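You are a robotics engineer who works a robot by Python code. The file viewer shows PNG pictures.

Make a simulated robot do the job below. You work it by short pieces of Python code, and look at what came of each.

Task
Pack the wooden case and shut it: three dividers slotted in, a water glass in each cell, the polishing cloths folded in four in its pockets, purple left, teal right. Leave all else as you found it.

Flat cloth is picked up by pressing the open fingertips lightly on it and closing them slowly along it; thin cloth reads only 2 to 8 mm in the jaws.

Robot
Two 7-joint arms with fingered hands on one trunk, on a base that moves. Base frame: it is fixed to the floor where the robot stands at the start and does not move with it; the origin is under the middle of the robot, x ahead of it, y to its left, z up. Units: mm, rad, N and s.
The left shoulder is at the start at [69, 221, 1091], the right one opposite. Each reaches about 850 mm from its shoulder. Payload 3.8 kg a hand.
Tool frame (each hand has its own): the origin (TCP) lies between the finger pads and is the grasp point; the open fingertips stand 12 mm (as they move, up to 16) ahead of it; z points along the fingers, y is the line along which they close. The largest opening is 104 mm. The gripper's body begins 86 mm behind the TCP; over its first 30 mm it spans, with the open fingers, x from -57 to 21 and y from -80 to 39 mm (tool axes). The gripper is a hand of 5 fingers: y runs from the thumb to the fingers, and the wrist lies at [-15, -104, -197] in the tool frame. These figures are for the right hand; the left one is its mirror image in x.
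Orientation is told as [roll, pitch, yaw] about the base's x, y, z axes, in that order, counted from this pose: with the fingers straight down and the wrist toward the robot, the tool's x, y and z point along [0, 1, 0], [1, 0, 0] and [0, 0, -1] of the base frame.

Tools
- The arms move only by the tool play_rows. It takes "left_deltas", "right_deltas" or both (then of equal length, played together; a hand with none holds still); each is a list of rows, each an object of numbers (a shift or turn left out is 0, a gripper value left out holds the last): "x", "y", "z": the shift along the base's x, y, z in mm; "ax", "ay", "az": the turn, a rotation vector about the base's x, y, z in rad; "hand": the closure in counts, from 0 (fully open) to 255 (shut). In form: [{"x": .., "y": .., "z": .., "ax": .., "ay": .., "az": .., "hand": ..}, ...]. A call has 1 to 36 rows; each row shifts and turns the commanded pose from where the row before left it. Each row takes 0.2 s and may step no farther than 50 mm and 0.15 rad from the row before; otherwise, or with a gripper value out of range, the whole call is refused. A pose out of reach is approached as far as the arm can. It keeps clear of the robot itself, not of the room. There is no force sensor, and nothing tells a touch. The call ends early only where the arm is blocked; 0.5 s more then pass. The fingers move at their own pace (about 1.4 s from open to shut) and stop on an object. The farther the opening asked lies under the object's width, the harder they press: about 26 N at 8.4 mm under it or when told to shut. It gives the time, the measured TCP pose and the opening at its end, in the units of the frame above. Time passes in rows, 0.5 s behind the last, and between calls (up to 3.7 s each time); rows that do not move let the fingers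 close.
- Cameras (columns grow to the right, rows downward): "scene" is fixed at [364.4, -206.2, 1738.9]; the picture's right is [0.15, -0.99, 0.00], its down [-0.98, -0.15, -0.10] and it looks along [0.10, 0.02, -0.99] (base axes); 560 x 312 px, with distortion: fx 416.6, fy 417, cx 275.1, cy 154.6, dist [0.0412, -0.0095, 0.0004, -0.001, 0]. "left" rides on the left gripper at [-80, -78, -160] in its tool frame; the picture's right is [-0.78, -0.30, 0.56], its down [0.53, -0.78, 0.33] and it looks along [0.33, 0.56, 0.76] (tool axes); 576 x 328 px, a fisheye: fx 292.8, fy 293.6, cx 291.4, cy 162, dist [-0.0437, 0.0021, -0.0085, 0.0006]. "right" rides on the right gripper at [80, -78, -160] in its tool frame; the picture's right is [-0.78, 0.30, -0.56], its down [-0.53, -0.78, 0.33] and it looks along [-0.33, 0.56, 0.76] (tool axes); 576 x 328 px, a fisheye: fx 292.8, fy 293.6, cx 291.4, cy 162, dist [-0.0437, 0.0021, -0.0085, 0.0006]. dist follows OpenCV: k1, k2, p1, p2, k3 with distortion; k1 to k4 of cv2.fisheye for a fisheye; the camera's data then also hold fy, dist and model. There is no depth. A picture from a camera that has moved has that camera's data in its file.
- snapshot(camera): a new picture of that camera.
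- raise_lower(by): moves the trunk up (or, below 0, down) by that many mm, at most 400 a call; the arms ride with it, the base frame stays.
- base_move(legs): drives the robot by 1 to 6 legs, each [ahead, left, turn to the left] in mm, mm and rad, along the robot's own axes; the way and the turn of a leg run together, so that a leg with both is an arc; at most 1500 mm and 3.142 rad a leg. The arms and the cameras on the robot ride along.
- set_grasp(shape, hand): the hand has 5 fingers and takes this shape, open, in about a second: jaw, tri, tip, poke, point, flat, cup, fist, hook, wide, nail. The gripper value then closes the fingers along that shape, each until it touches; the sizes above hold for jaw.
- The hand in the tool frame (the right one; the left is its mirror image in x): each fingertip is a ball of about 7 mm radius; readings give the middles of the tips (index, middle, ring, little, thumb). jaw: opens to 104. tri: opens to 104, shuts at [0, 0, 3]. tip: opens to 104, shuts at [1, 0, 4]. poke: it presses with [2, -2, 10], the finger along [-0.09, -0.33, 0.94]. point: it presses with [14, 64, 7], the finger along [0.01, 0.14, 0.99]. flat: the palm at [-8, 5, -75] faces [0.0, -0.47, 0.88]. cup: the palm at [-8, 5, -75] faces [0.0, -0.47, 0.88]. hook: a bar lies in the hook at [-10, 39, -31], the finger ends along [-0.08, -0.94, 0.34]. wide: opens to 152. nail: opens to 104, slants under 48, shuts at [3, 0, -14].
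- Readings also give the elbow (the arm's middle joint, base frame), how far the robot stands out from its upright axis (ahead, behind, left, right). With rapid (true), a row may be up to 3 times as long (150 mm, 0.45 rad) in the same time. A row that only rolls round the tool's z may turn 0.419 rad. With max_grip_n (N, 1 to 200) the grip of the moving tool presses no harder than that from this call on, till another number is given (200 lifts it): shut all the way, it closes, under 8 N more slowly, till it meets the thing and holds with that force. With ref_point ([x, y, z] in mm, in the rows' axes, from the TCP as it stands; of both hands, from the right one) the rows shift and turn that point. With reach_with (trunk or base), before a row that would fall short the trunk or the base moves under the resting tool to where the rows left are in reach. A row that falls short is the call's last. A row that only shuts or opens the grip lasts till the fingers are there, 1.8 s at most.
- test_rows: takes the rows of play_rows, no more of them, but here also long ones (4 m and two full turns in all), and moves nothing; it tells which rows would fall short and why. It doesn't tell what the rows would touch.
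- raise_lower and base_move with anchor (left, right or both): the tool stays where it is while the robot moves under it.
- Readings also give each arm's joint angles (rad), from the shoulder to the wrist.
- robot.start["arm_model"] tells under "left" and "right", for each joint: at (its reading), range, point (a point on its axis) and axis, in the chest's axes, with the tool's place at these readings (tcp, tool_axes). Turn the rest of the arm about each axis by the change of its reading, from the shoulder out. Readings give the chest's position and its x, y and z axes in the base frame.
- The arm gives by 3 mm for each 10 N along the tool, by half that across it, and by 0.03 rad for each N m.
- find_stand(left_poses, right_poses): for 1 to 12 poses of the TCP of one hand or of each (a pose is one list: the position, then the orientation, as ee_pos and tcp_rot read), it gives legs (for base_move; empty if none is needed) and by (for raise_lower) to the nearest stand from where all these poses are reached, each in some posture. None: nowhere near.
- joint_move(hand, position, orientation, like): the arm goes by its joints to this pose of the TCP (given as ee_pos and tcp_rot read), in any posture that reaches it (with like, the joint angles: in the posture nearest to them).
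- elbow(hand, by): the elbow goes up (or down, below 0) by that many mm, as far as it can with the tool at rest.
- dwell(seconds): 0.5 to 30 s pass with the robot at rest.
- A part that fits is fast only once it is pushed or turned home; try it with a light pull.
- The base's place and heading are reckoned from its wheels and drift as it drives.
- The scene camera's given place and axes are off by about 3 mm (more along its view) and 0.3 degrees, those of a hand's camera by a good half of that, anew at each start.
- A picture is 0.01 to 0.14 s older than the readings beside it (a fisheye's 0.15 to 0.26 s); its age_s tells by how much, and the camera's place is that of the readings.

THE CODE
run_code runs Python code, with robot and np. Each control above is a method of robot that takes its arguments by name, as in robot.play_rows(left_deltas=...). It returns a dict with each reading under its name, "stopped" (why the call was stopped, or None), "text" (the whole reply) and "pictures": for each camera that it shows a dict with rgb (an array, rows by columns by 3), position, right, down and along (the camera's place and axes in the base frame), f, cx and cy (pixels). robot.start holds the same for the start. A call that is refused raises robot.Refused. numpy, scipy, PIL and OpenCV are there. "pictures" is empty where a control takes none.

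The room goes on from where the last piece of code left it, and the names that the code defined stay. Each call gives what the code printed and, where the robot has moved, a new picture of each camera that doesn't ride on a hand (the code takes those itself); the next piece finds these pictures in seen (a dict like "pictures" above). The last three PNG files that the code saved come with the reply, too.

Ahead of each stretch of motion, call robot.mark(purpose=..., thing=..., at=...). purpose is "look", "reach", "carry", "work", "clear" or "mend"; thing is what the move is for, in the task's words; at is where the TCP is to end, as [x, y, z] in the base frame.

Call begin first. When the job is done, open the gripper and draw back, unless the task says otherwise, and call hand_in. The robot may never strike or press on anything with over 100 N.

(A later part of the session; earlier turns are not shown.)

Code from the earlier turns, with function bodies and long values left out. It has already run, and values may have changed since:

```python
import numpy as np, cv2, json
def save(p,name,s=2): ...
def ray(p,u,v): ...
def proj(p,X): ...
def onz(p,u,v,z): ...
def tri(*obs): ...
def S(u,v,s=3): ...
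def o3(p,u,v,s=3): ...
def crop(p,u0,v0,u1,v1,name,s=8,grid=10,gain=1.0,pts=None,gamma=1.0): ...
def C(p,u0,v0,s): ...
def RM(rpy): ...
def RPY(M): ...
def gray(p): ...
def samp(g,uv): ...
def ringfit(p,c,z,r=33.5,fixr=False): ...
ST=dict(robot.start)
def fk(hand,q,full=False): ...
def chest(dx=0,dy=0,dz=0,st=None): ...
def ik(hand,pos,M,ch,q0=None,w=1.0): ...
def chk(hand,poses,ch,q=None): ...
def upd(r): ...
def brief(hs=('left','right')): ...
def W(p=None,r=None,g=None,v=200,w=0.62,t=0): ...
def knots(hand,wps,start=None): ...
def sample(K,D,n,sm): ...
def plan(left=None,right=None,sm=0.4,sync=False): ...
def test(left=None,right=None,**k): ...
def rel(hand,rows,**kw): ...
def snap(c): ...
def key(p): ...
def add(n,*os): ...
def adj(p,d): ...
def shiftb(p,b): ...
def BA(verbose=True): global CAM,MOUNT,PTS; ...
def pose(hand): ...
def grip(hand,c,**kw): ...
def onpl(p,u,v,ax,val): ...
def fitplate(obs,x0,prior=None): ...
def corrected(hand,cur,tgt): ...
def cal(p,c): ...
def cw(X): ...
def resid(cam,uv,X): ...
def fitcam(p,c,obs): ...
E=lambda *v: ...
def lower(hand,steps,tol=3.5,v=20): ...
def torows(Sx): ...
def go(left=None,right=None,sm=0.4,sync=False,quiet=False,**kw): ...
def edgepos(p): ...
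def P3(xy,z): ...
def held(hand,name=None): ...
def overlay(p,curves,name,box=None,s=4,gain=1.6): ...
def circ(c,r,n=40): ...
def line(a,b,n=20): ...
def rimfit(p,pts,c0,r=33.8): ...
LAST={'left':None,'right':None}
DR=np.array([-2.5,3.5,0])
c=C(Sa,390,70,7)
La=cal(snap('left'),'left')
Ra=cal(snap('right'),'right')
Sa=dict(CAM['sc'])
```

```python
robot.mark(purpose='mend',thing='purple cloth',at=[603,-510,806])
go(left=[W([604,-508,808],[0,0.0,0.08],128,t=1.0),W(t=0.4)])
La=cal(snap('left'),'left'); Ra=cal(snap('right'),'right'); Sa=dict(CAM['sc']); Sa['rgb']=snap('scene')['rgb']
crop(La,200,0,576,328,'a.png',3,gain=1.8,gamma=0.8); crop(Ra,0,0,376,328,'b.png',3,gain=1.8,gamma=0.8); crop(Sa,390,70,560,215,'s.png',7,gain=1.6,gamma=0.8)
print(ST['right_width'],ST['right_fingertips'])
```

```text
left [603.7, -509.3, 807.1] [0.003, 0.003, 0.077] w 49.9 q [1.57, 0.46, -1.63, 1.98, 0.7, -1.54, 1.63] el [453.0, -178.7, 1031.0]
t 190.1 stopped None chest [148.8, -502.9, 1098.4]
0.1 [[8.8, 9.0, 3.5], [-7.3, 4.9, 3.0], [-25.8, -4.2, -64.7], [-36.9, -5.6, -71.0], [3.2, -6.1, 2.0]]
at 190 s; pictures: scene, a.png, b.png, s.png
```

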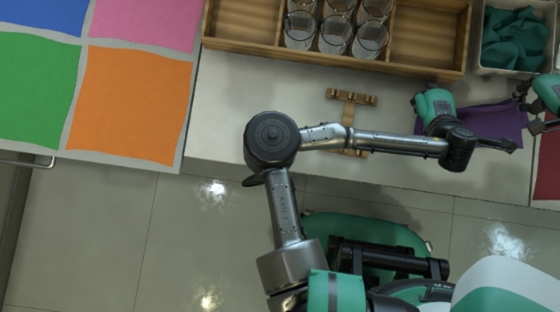

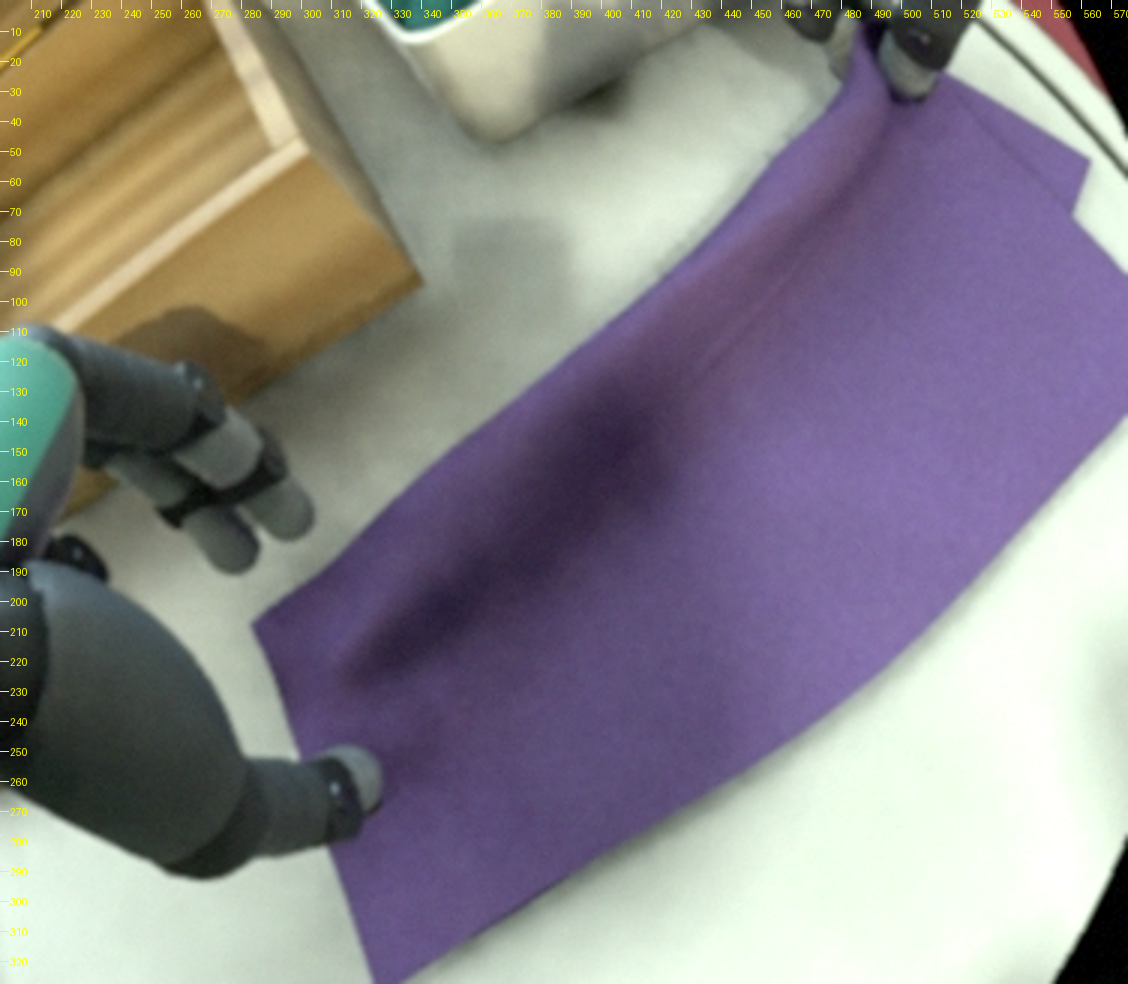

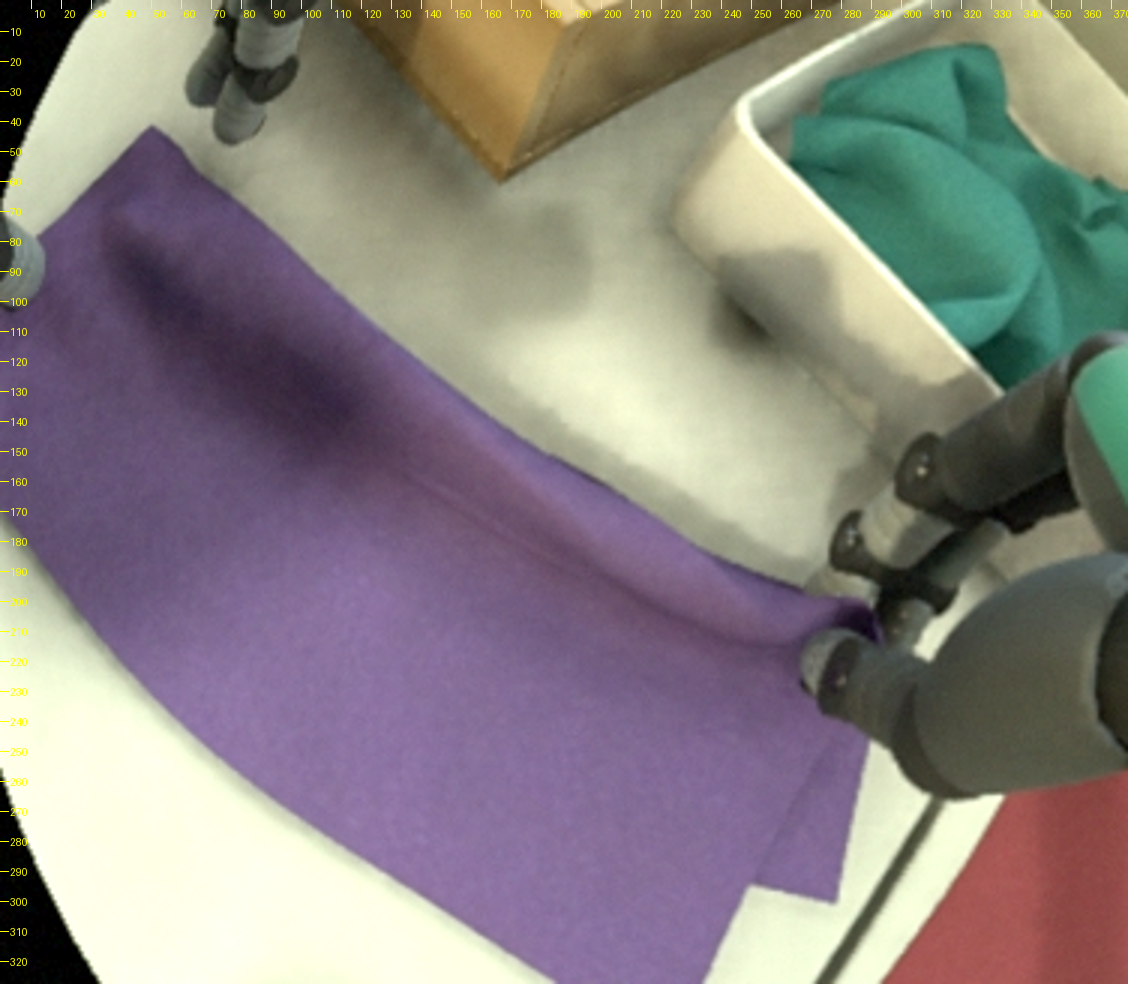

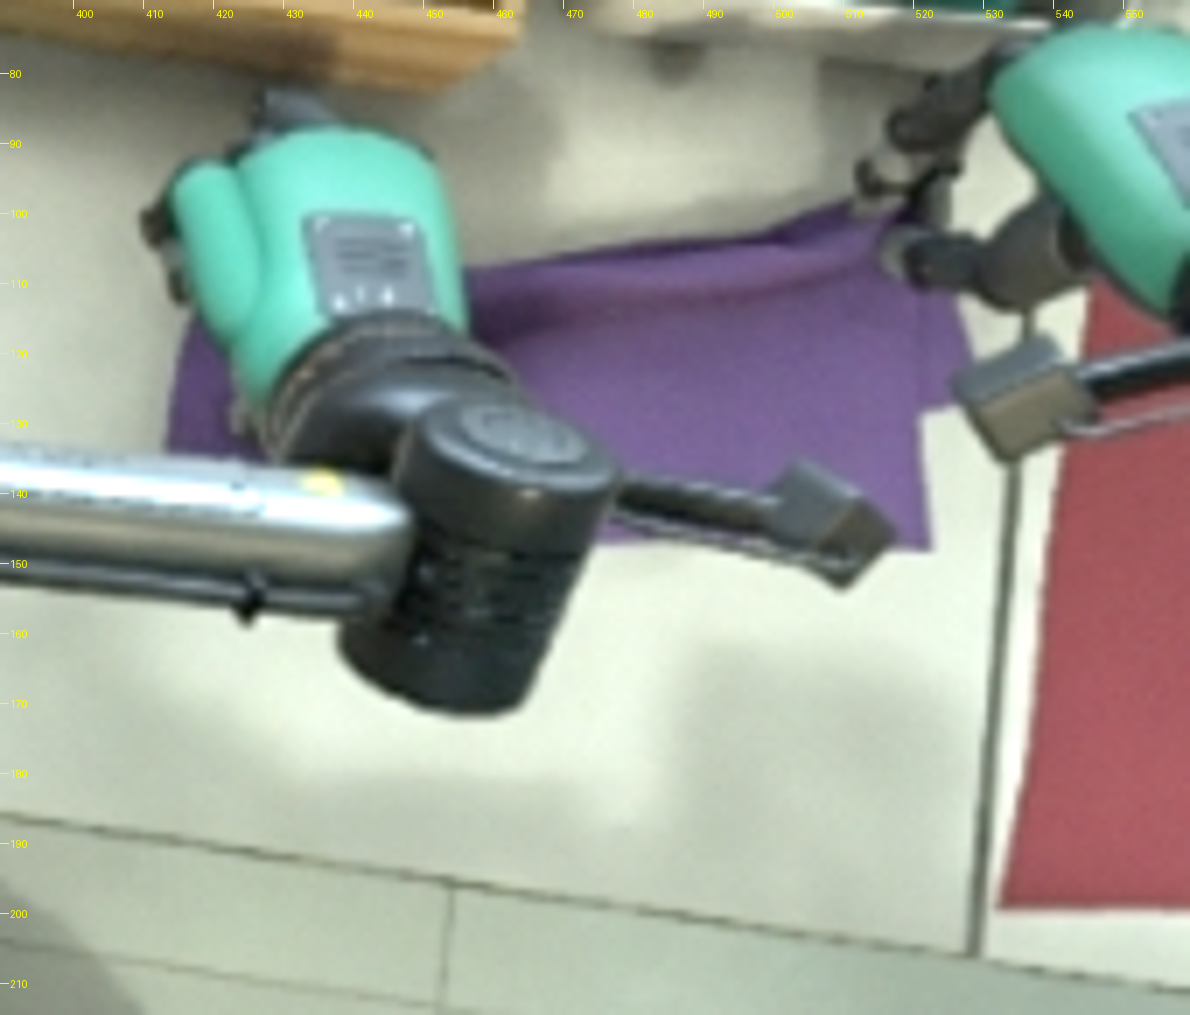

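```python
ca=C(La,200,0,3); cb=C(Ra,0,0,3)
print('end',tri(ca(252,625),cb(153,125)))
print('kink',tri(ca(322,573),cb(196,170)))
print('shade tip',tri(ca(335,675),cb(108,222)))
print('NL',onz(*ca(376,990),781))
print('FR',tri(ca(1090,160),cb(836,903)),'cross',tri(ca(1073,215),cb(750,885)))
def epi(p,uv,q,zs=(780,790,800,810,820)):
    return [(z,onz(*uv,z).round(0).tolist(),(proj(q,onz(*uv,z)[None])[0]*3+1.5).round(0).tolist()) for z in zs]
for uv in [(400,495),(500,410),(600,335),(700,250)]:
    print(uv,epi(La,ca(*uv),Ra))
```

```text
end (array([ 620.7, -490.8,  789.3]), [0.1, 0.1])
kink (array([ 624.2, -513.8,  789.5]), [0.3, 0.3])
shade tip (array([ 597.6, -510.9,  791.8]), [0.7, 0.7])
NL [ 524.69543372 -492.33471963  781.        ]
FR (array([ 616.8, -752.7,  780.3]), [0.3, 0.3]) cross (array([ 606.5, -729.8,  783.3]), [0.1, 0.1])
(400, 495) [(780, [638.0, -536.0, 780.0], [280.0, 215.0]), (790, [633.0, -539.0, 790.0], [268.0, 213.0]), (800, [627.0, -542.0, 800.0], [254.0, 211.0]), (810, [621.0, -546.0, 810.0], [238.0, 209.0]), (820, [616.0, -549.0, 820.0], [221.0, 206.0])]
(500, 410) [(780, [645.0, -568.0, 780.0], [369.0, 286.0]), (790, [639.0, -570.0, 790.0], [355.0, 283.0]), (800, [633.0, -571.0, 800.0], [340.0, 280.0]), (810, [627.0, -573.0, 810.0], [322.0, 277.0]), (820, [621.0, -574.0, 820.0], [303.0, 274.0])]
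(600, 335) [(780, [649.0, -600.0, 780.0], [459.0, 367.0]), (790, [643.0, -599.0, 790.0], [444.0, 364.0]), (800, [637.0, -599.0, 800.0], [427.0, 361.0]), (810, [630.0, -599.0, 810.0], [409.0, 357.0]), (820, [624.0, -599.0, 820.0], [387.0, 353.0])]
(700, 250) [(780, [655.0, -634.0, 780.0], [572.0, 454.0]), (790, [649.0, -632.0, 790.0], [557.0, 451.0]), (800, [642.0, -629.0, 800.0], [540.0, 448.0]), (810, [636.0, -627.0, 810.0], [520.0, 444.0]), (820, [629.0, -625.0, 820.0], [498.0, 440.0])]
at 190 s; pictures: none, as the robot has not moved
```

```python
robot.mark(purpose='mend',thing='purple cloth',at=[613,-535,797])
go(left=[W([613,-535,806],[0,-0.03,0.03],v=50),W([613,-535,796],v=25)],sm=0.2)
La=cal(snap('left'),'left'); crop(La,200,0,576,328,'a0.png',3,gain=1.8,gamma=0.8)
rel('left',[{'hand':int(c)} for c in np.linspace(128,255,8)[1:]]+[{}],max_grip_n=15)
print(ST['left_fingertips'],ST['right_width'])
La=cal(snap('left'),'left'); Ra=cal(snap('right'),'right')
crop(La,200,0,576,328,'a.png',3,gain=1.8,gamma=0.8); crop(Ra,0,0,376,328,'b.png',3,gain=1.8,gamma=0.8)
```

```text
left [611.2, -534.8, 794.6] [0.0, -0.026, 0.03] w 50.8 q [1.56, 0.38, -1.66, 1.9, 0.65, -1.5, 1.62] el [459.5, -198.6, 1027.2]
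t 192.2 stopped None chest [147.4, -503.3, 1100.0]
left [611.3, -534.8, 794.8] [0.0, -0.026, 0.03] w 8.9 q [1.56, 0.38, -1.66, 1.9, 0.65, -1.5, 1.62] el [459.5, -198.6, 1027.2]
t 195.6 stopped None chest [147.4, -503.3, 1100.0]
[[-7.8, 10.4, 3.9], [8.2, 10.1, 1.8], [25.4, -6.3, -65.4], [37.1, -5.5, -70.2], [-1.5, -4.1, 0.6]] 0.1
at 196 s; pictures: scene, a0.png, a.png, b.png
```

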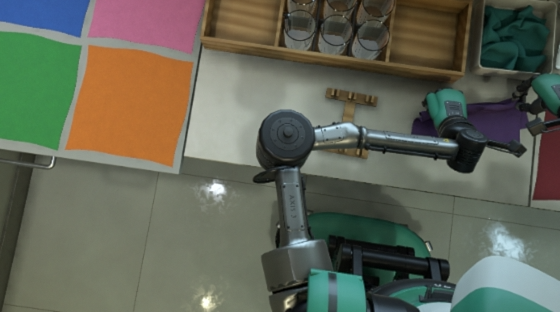

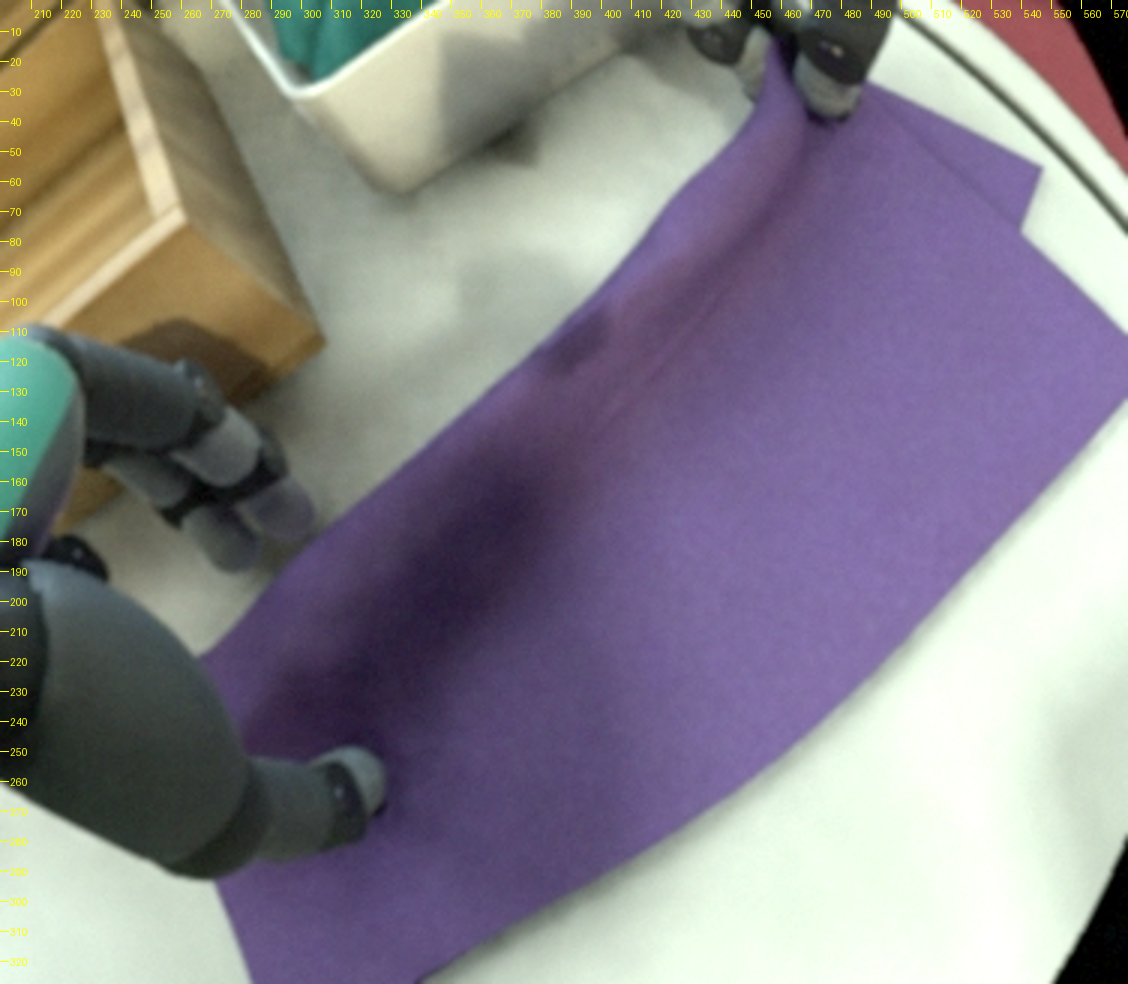

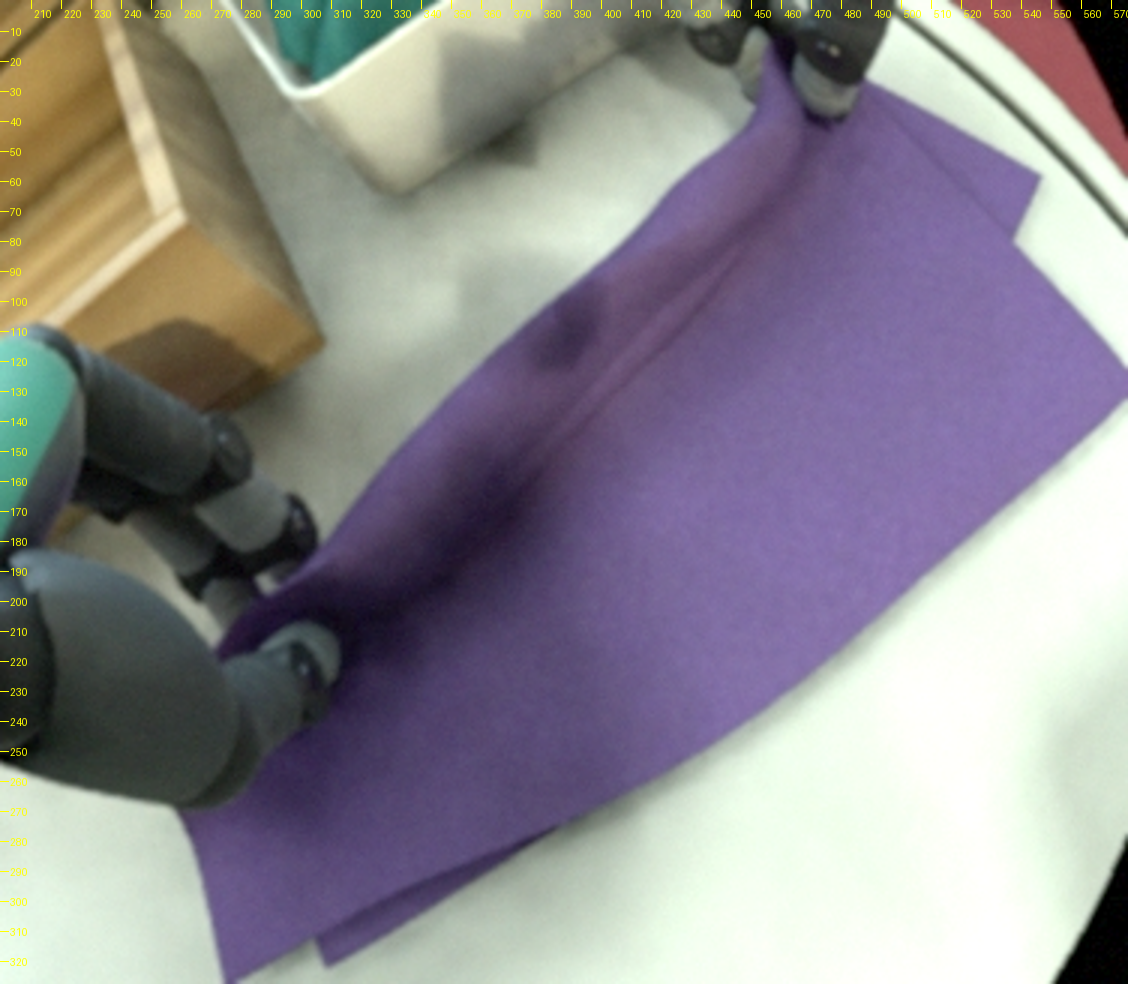

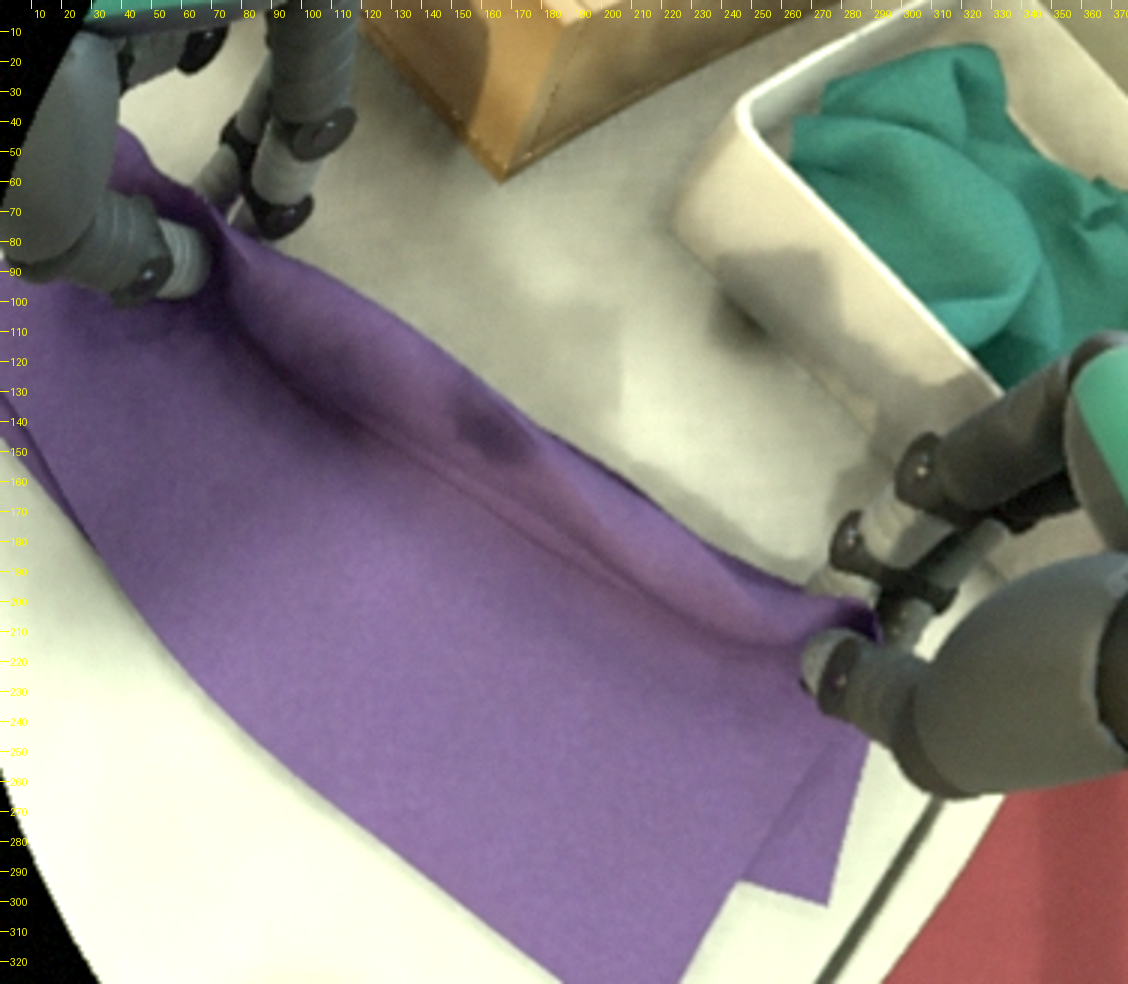

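```python
LAST['left']=None
robot.mark(purpose='mend',thing='purple cloth',at=[655,-525,930])
go(left=[W([625,-530,860],[0,0,-0.05],v=100),W([655,-525,928],[0,0,-0.18],v=100),W(t=0.6)],
   right=[W([648,-708,868],[0,0,0.25],v=100),W([655,-704,935],[0,0,0.22],v=100),W(t=0.6)],sync=True)
La=cal(snap('left'),'left'); Ra=cal(snap('right'),'right'); Sa=dict(CAM['sc']); Sa['rgb']=snap('scene')['rgb']
crop(La,200,0,576,328,'a.png',3,gain=1.8,gamma=0.8); crop(Ra,0,0,376,328,'b.png',3,gain=1.8,gamma=0.8); crop(Sa,390,30,560,175,'s.png',7,gain=1.6,gamma=0.8)
```

```text
left [655.5, -523.1, 931.3] [0.0, -0.003, -0.177] w 7.6 q [1.75, 0.46, -1.44, 1.84, 0.98, -1.45, 1.19] el [460.4, -177.7, 1086.4]
right [656.3, -704.2, 935.3] [0.002, -0.004, 0.219] w 0.1 q [1.05, 0.92, -0.59, 2.06, 0.96, -1.52, 0.56] el [346.4, -942.9, 983.3]
t 198.4 stopped None chest [147.6, -504.8, 1099.2]
at 199 s; pictures: scene, a.png, b.png, s.png
```

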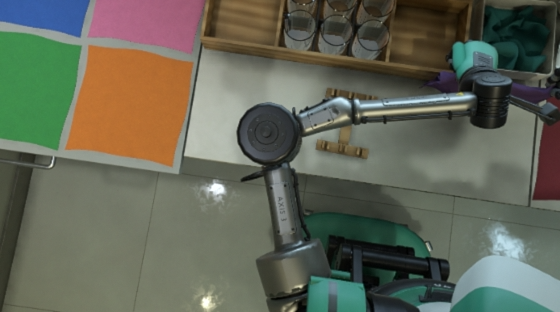

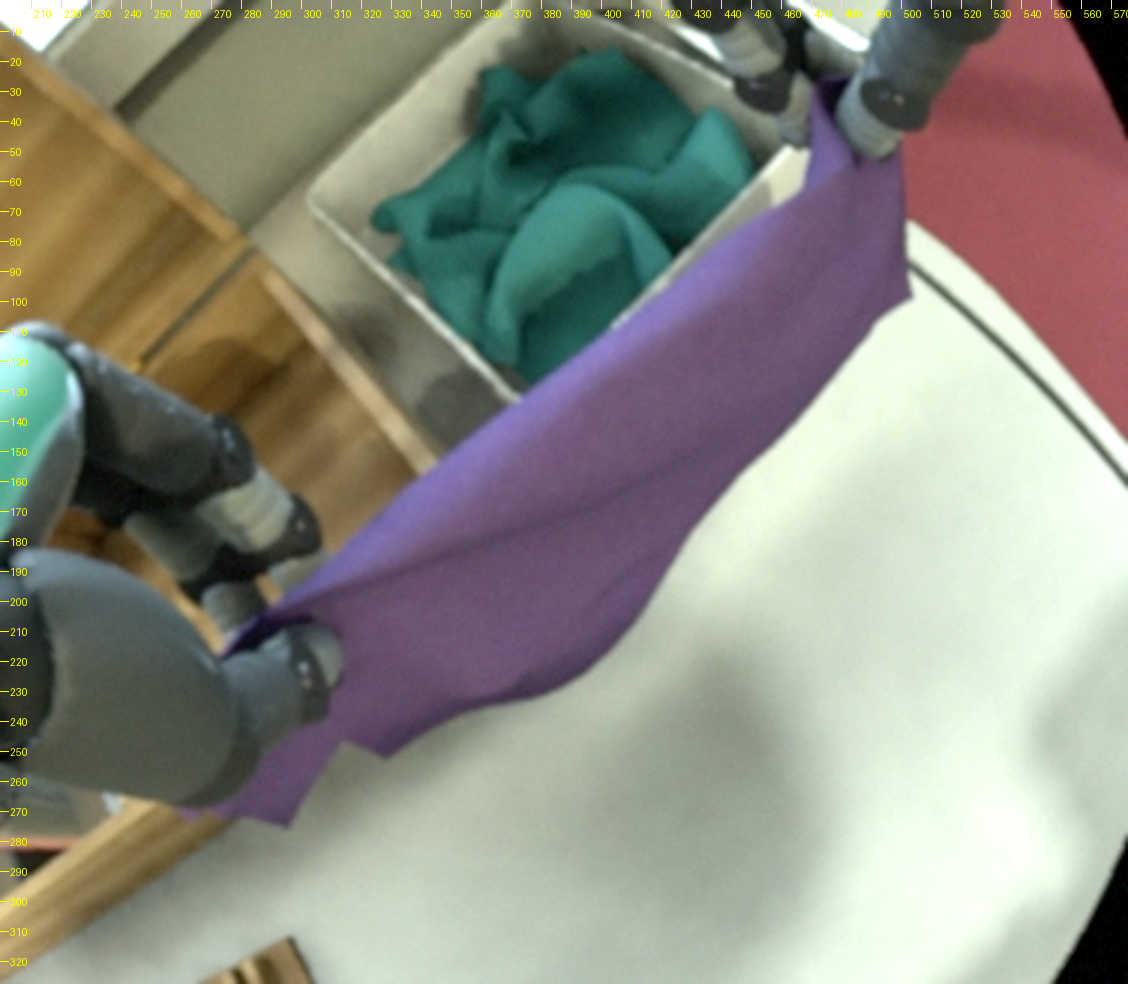

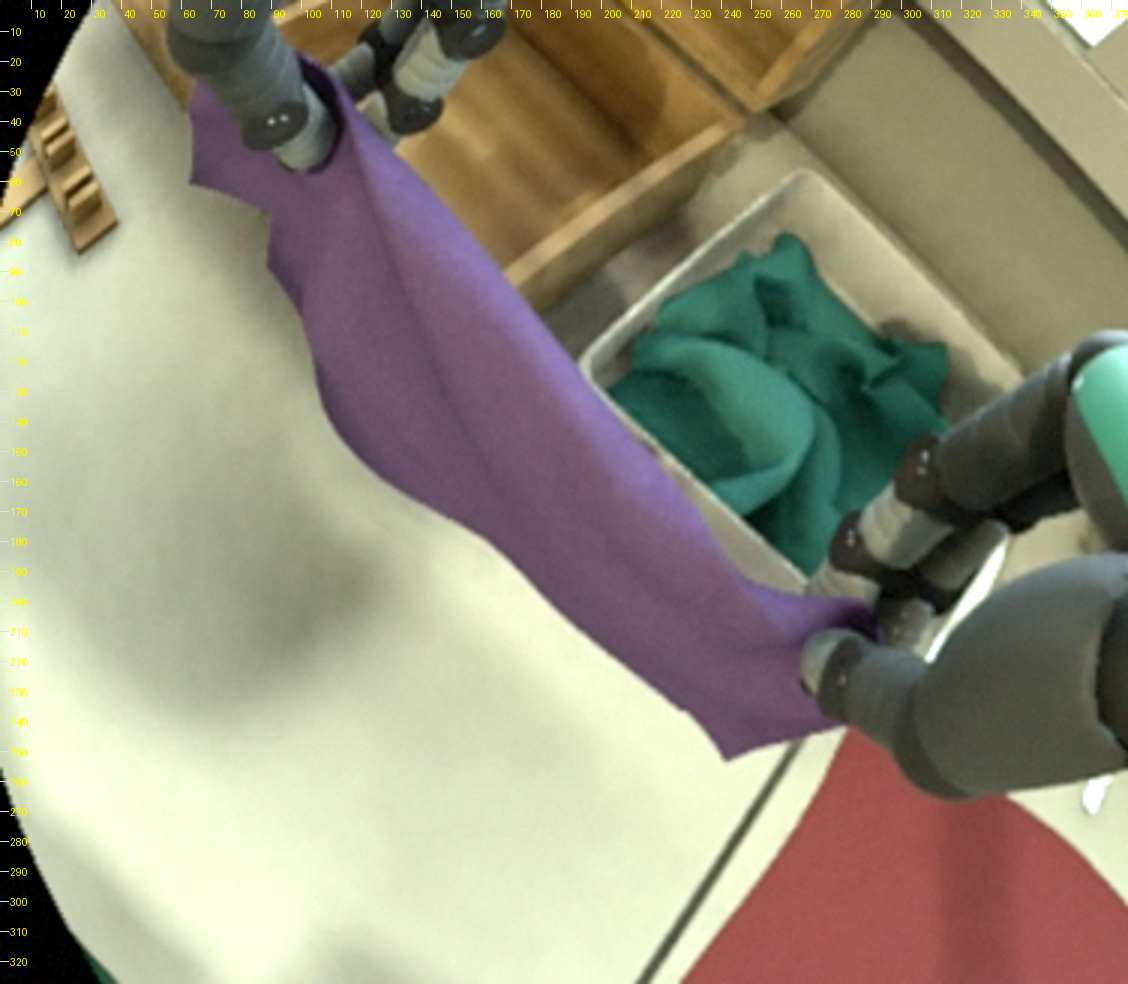

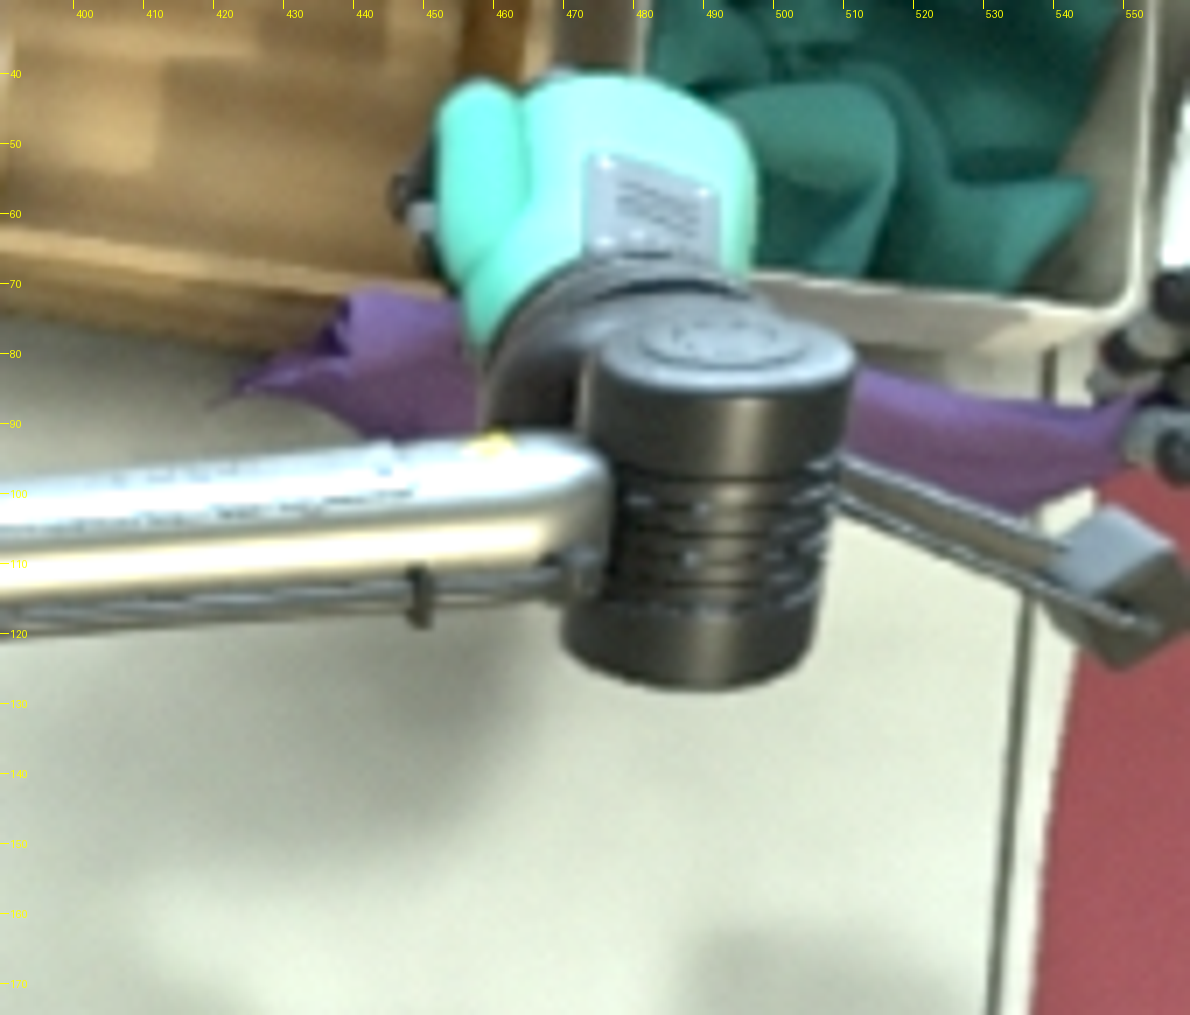

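```python
ca=C(La,200,0,3); cb=C(Ra,0,0,3)
print('A',tri(ca(290,826),cb(190,183)))
print('notch',tri(ca(343,741),cb(270,215)))
print('B',tri(ca(386,758),cb(268,265)))
print('bulge',tri(ca(580,675),cb(345,440)))
print('NR',tri(ca(913,295),cb(727,761)))
print('R2',tri(ca(875,322),cb(682,710)))
crop(La,240,170,420,300,'a.png',7,gain=1.8,gamma=0.7); crop(Ra,40,0,200,190,'b.png',6,gain=1.8,gamma=0.7); crop(Ra,190,170,310,270,'c.png',8,gain=1.8,gamma=0.7)
```

```text
A (array([ 644.5, -466. ,  862.1]), [1.0, 1.0])
notch (array([ 664.4, -488.4,  847. ]), [0.6, 0.6])
B (array([ 665.5, -483.5,  808.7]), [1.6, 1.6])
bulge (array([ 649.3, -554.4,  793.5]), [1.6, 1.6])
NR (array([ 652.8, -729.3,  821.6]), [0.7, 0.7])
R2 (array([ 649.9, -701.8,  841.3]), [0.5, 0.5])
at 199 s; pictures: a.png, b.png, c.png
```

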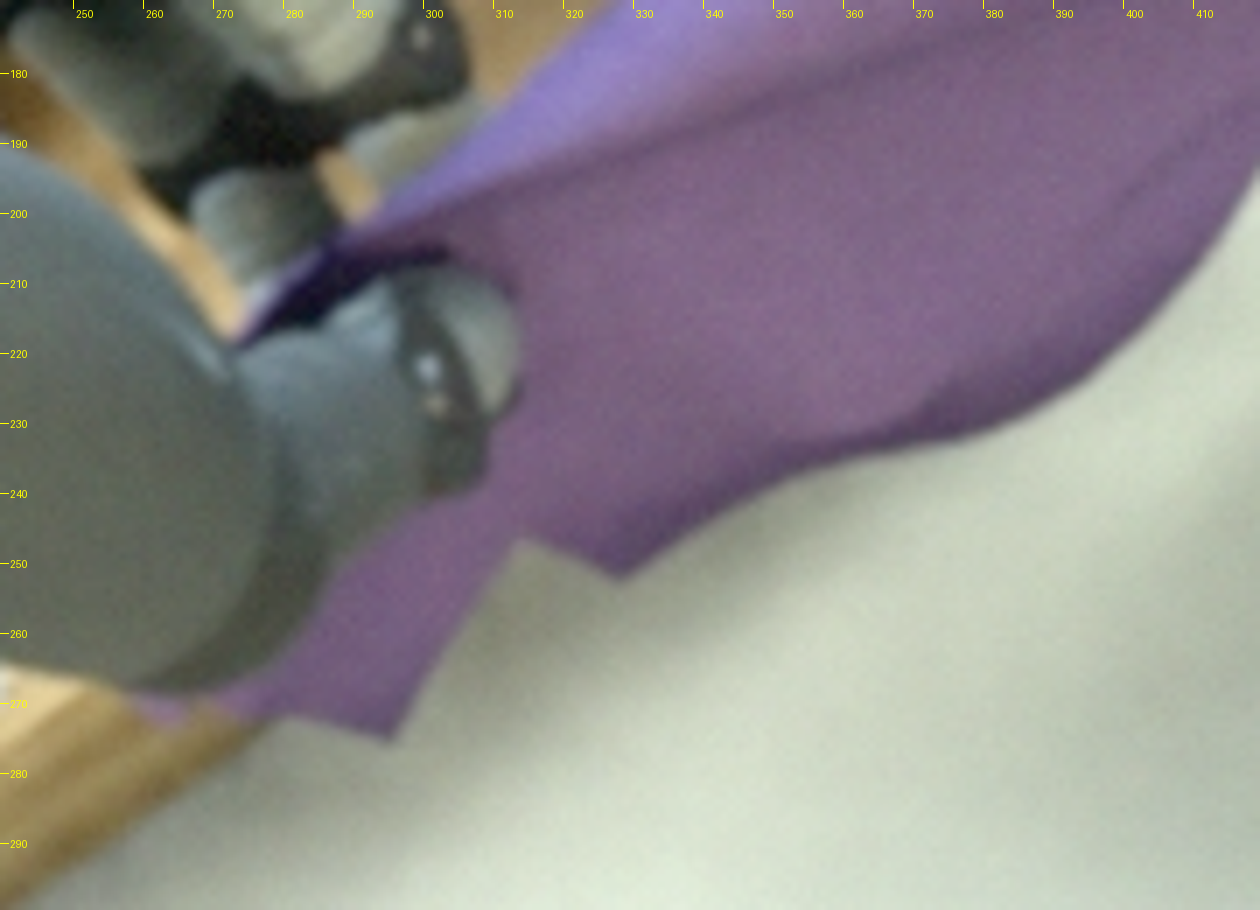

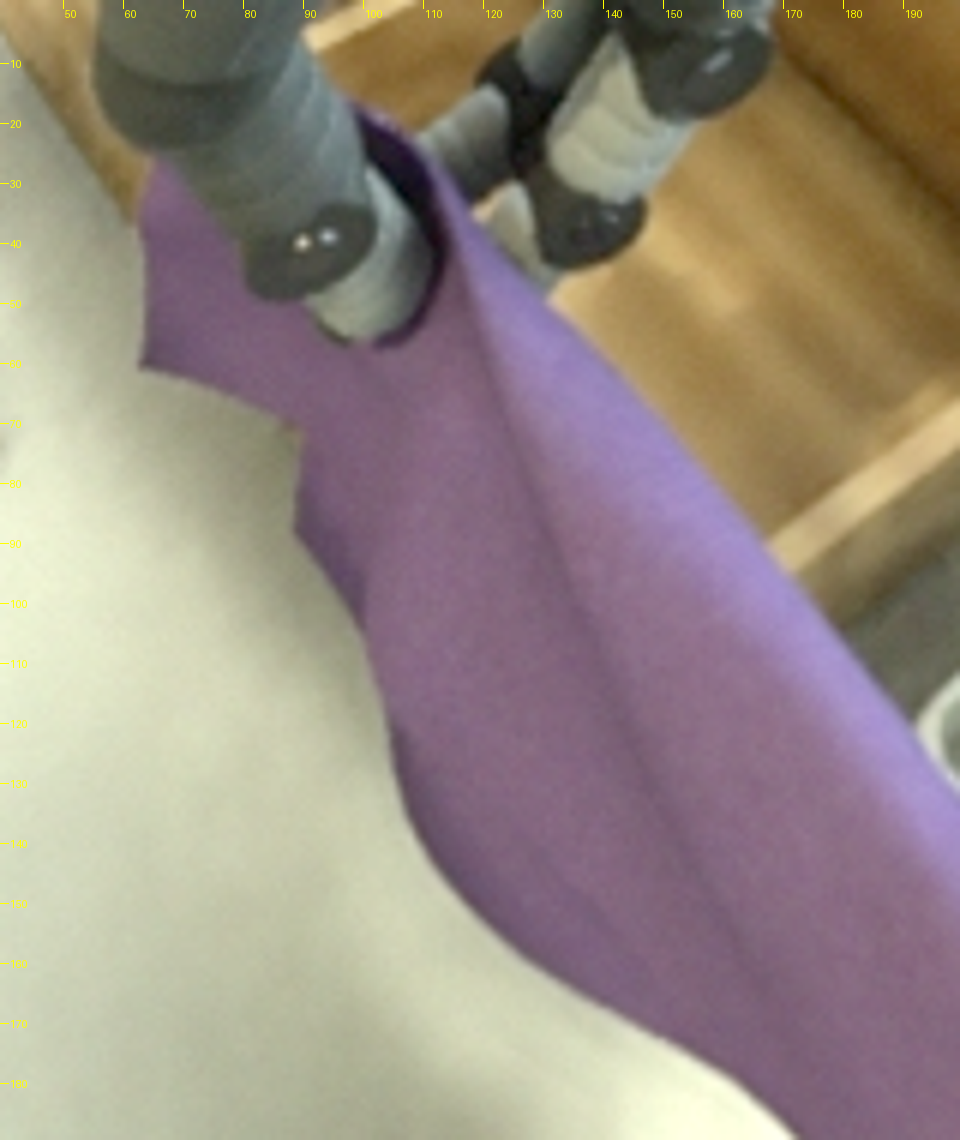

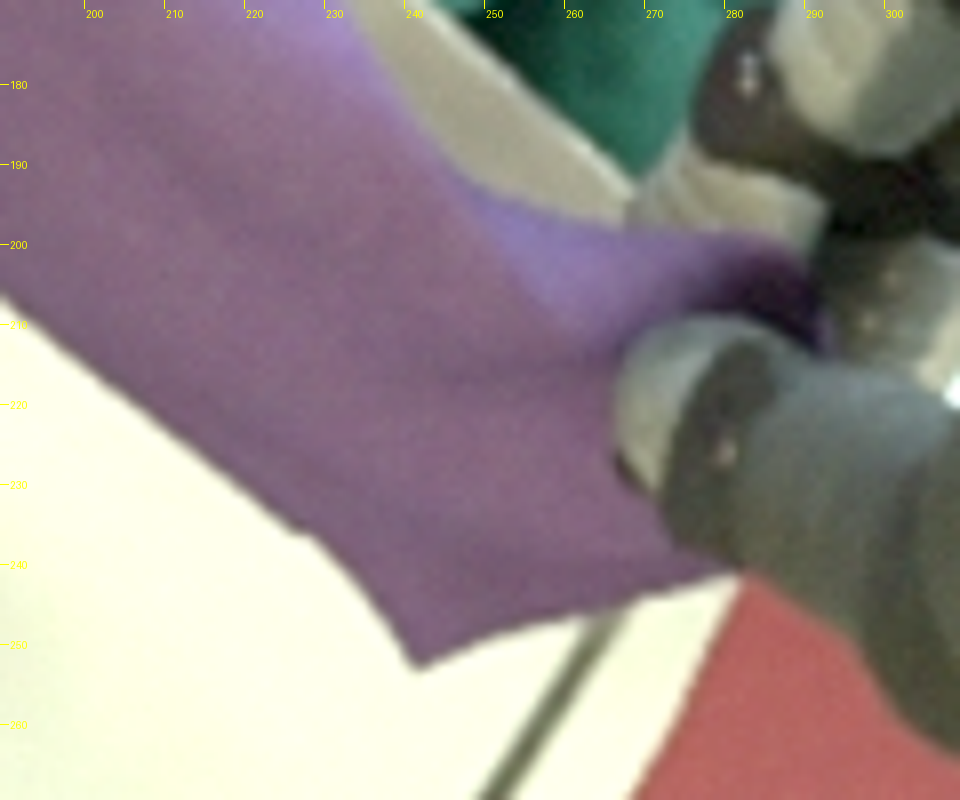

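```python
robot.mark(purpose='mend',thing='purple cloth',at=[520,-520,850])
go(left=[W([510,-520,935],[0,0.15,-0.18],v=130),W([503,-520,918],v=50),W([533,-520,882],v=60),W([522,-520,852],v=50),W(t=0.4)],
   right=[W([510,-699,915],[0,0.15,0.22],v=130),W([503,-699,896],v=50),W([533,-699,864],v=60),W([548,-698,846],v=50),W(t=0.4)],sync=True)
La=cal(snap('left'),'left'); Ra=cal(snap('right'),'right'); Sa=dict(CAM['sc']); Sa['rgb']=snap('scene')['rgb']
crop(La,200,0,576,328,'a.png',3,gain=1.8,gamma=0.8); crop(Ra,0,0,376,328,'b.png',3,gain=1.8,gamma=0.8); crop(Sa,390,70,560,215,'s.png',7,gain=1.6,gamma=0.8)
```

```text
left [523.2, -521.4, 853.3] [-0.002, 0.144, -0.181] w 7.4 q [1.65, 0.51, -1.55, 2.18, 0.96, -1.56, 1.48] el [455.1, -164.2, 1055.7]
right [549.0, -697.6, 847.1] [0.003, 0.15, 0.222] w 0.1 q [0.72, 1.12, -0.57, 2.35, 0.94, -1.47, 0.74] el [281.4, -977.7, 977.6]
t 202.8 stopped None chest [148.4, -503.7, 1097.1]
at 203 s; pictures: scene, a.png, b.png, s.png
```

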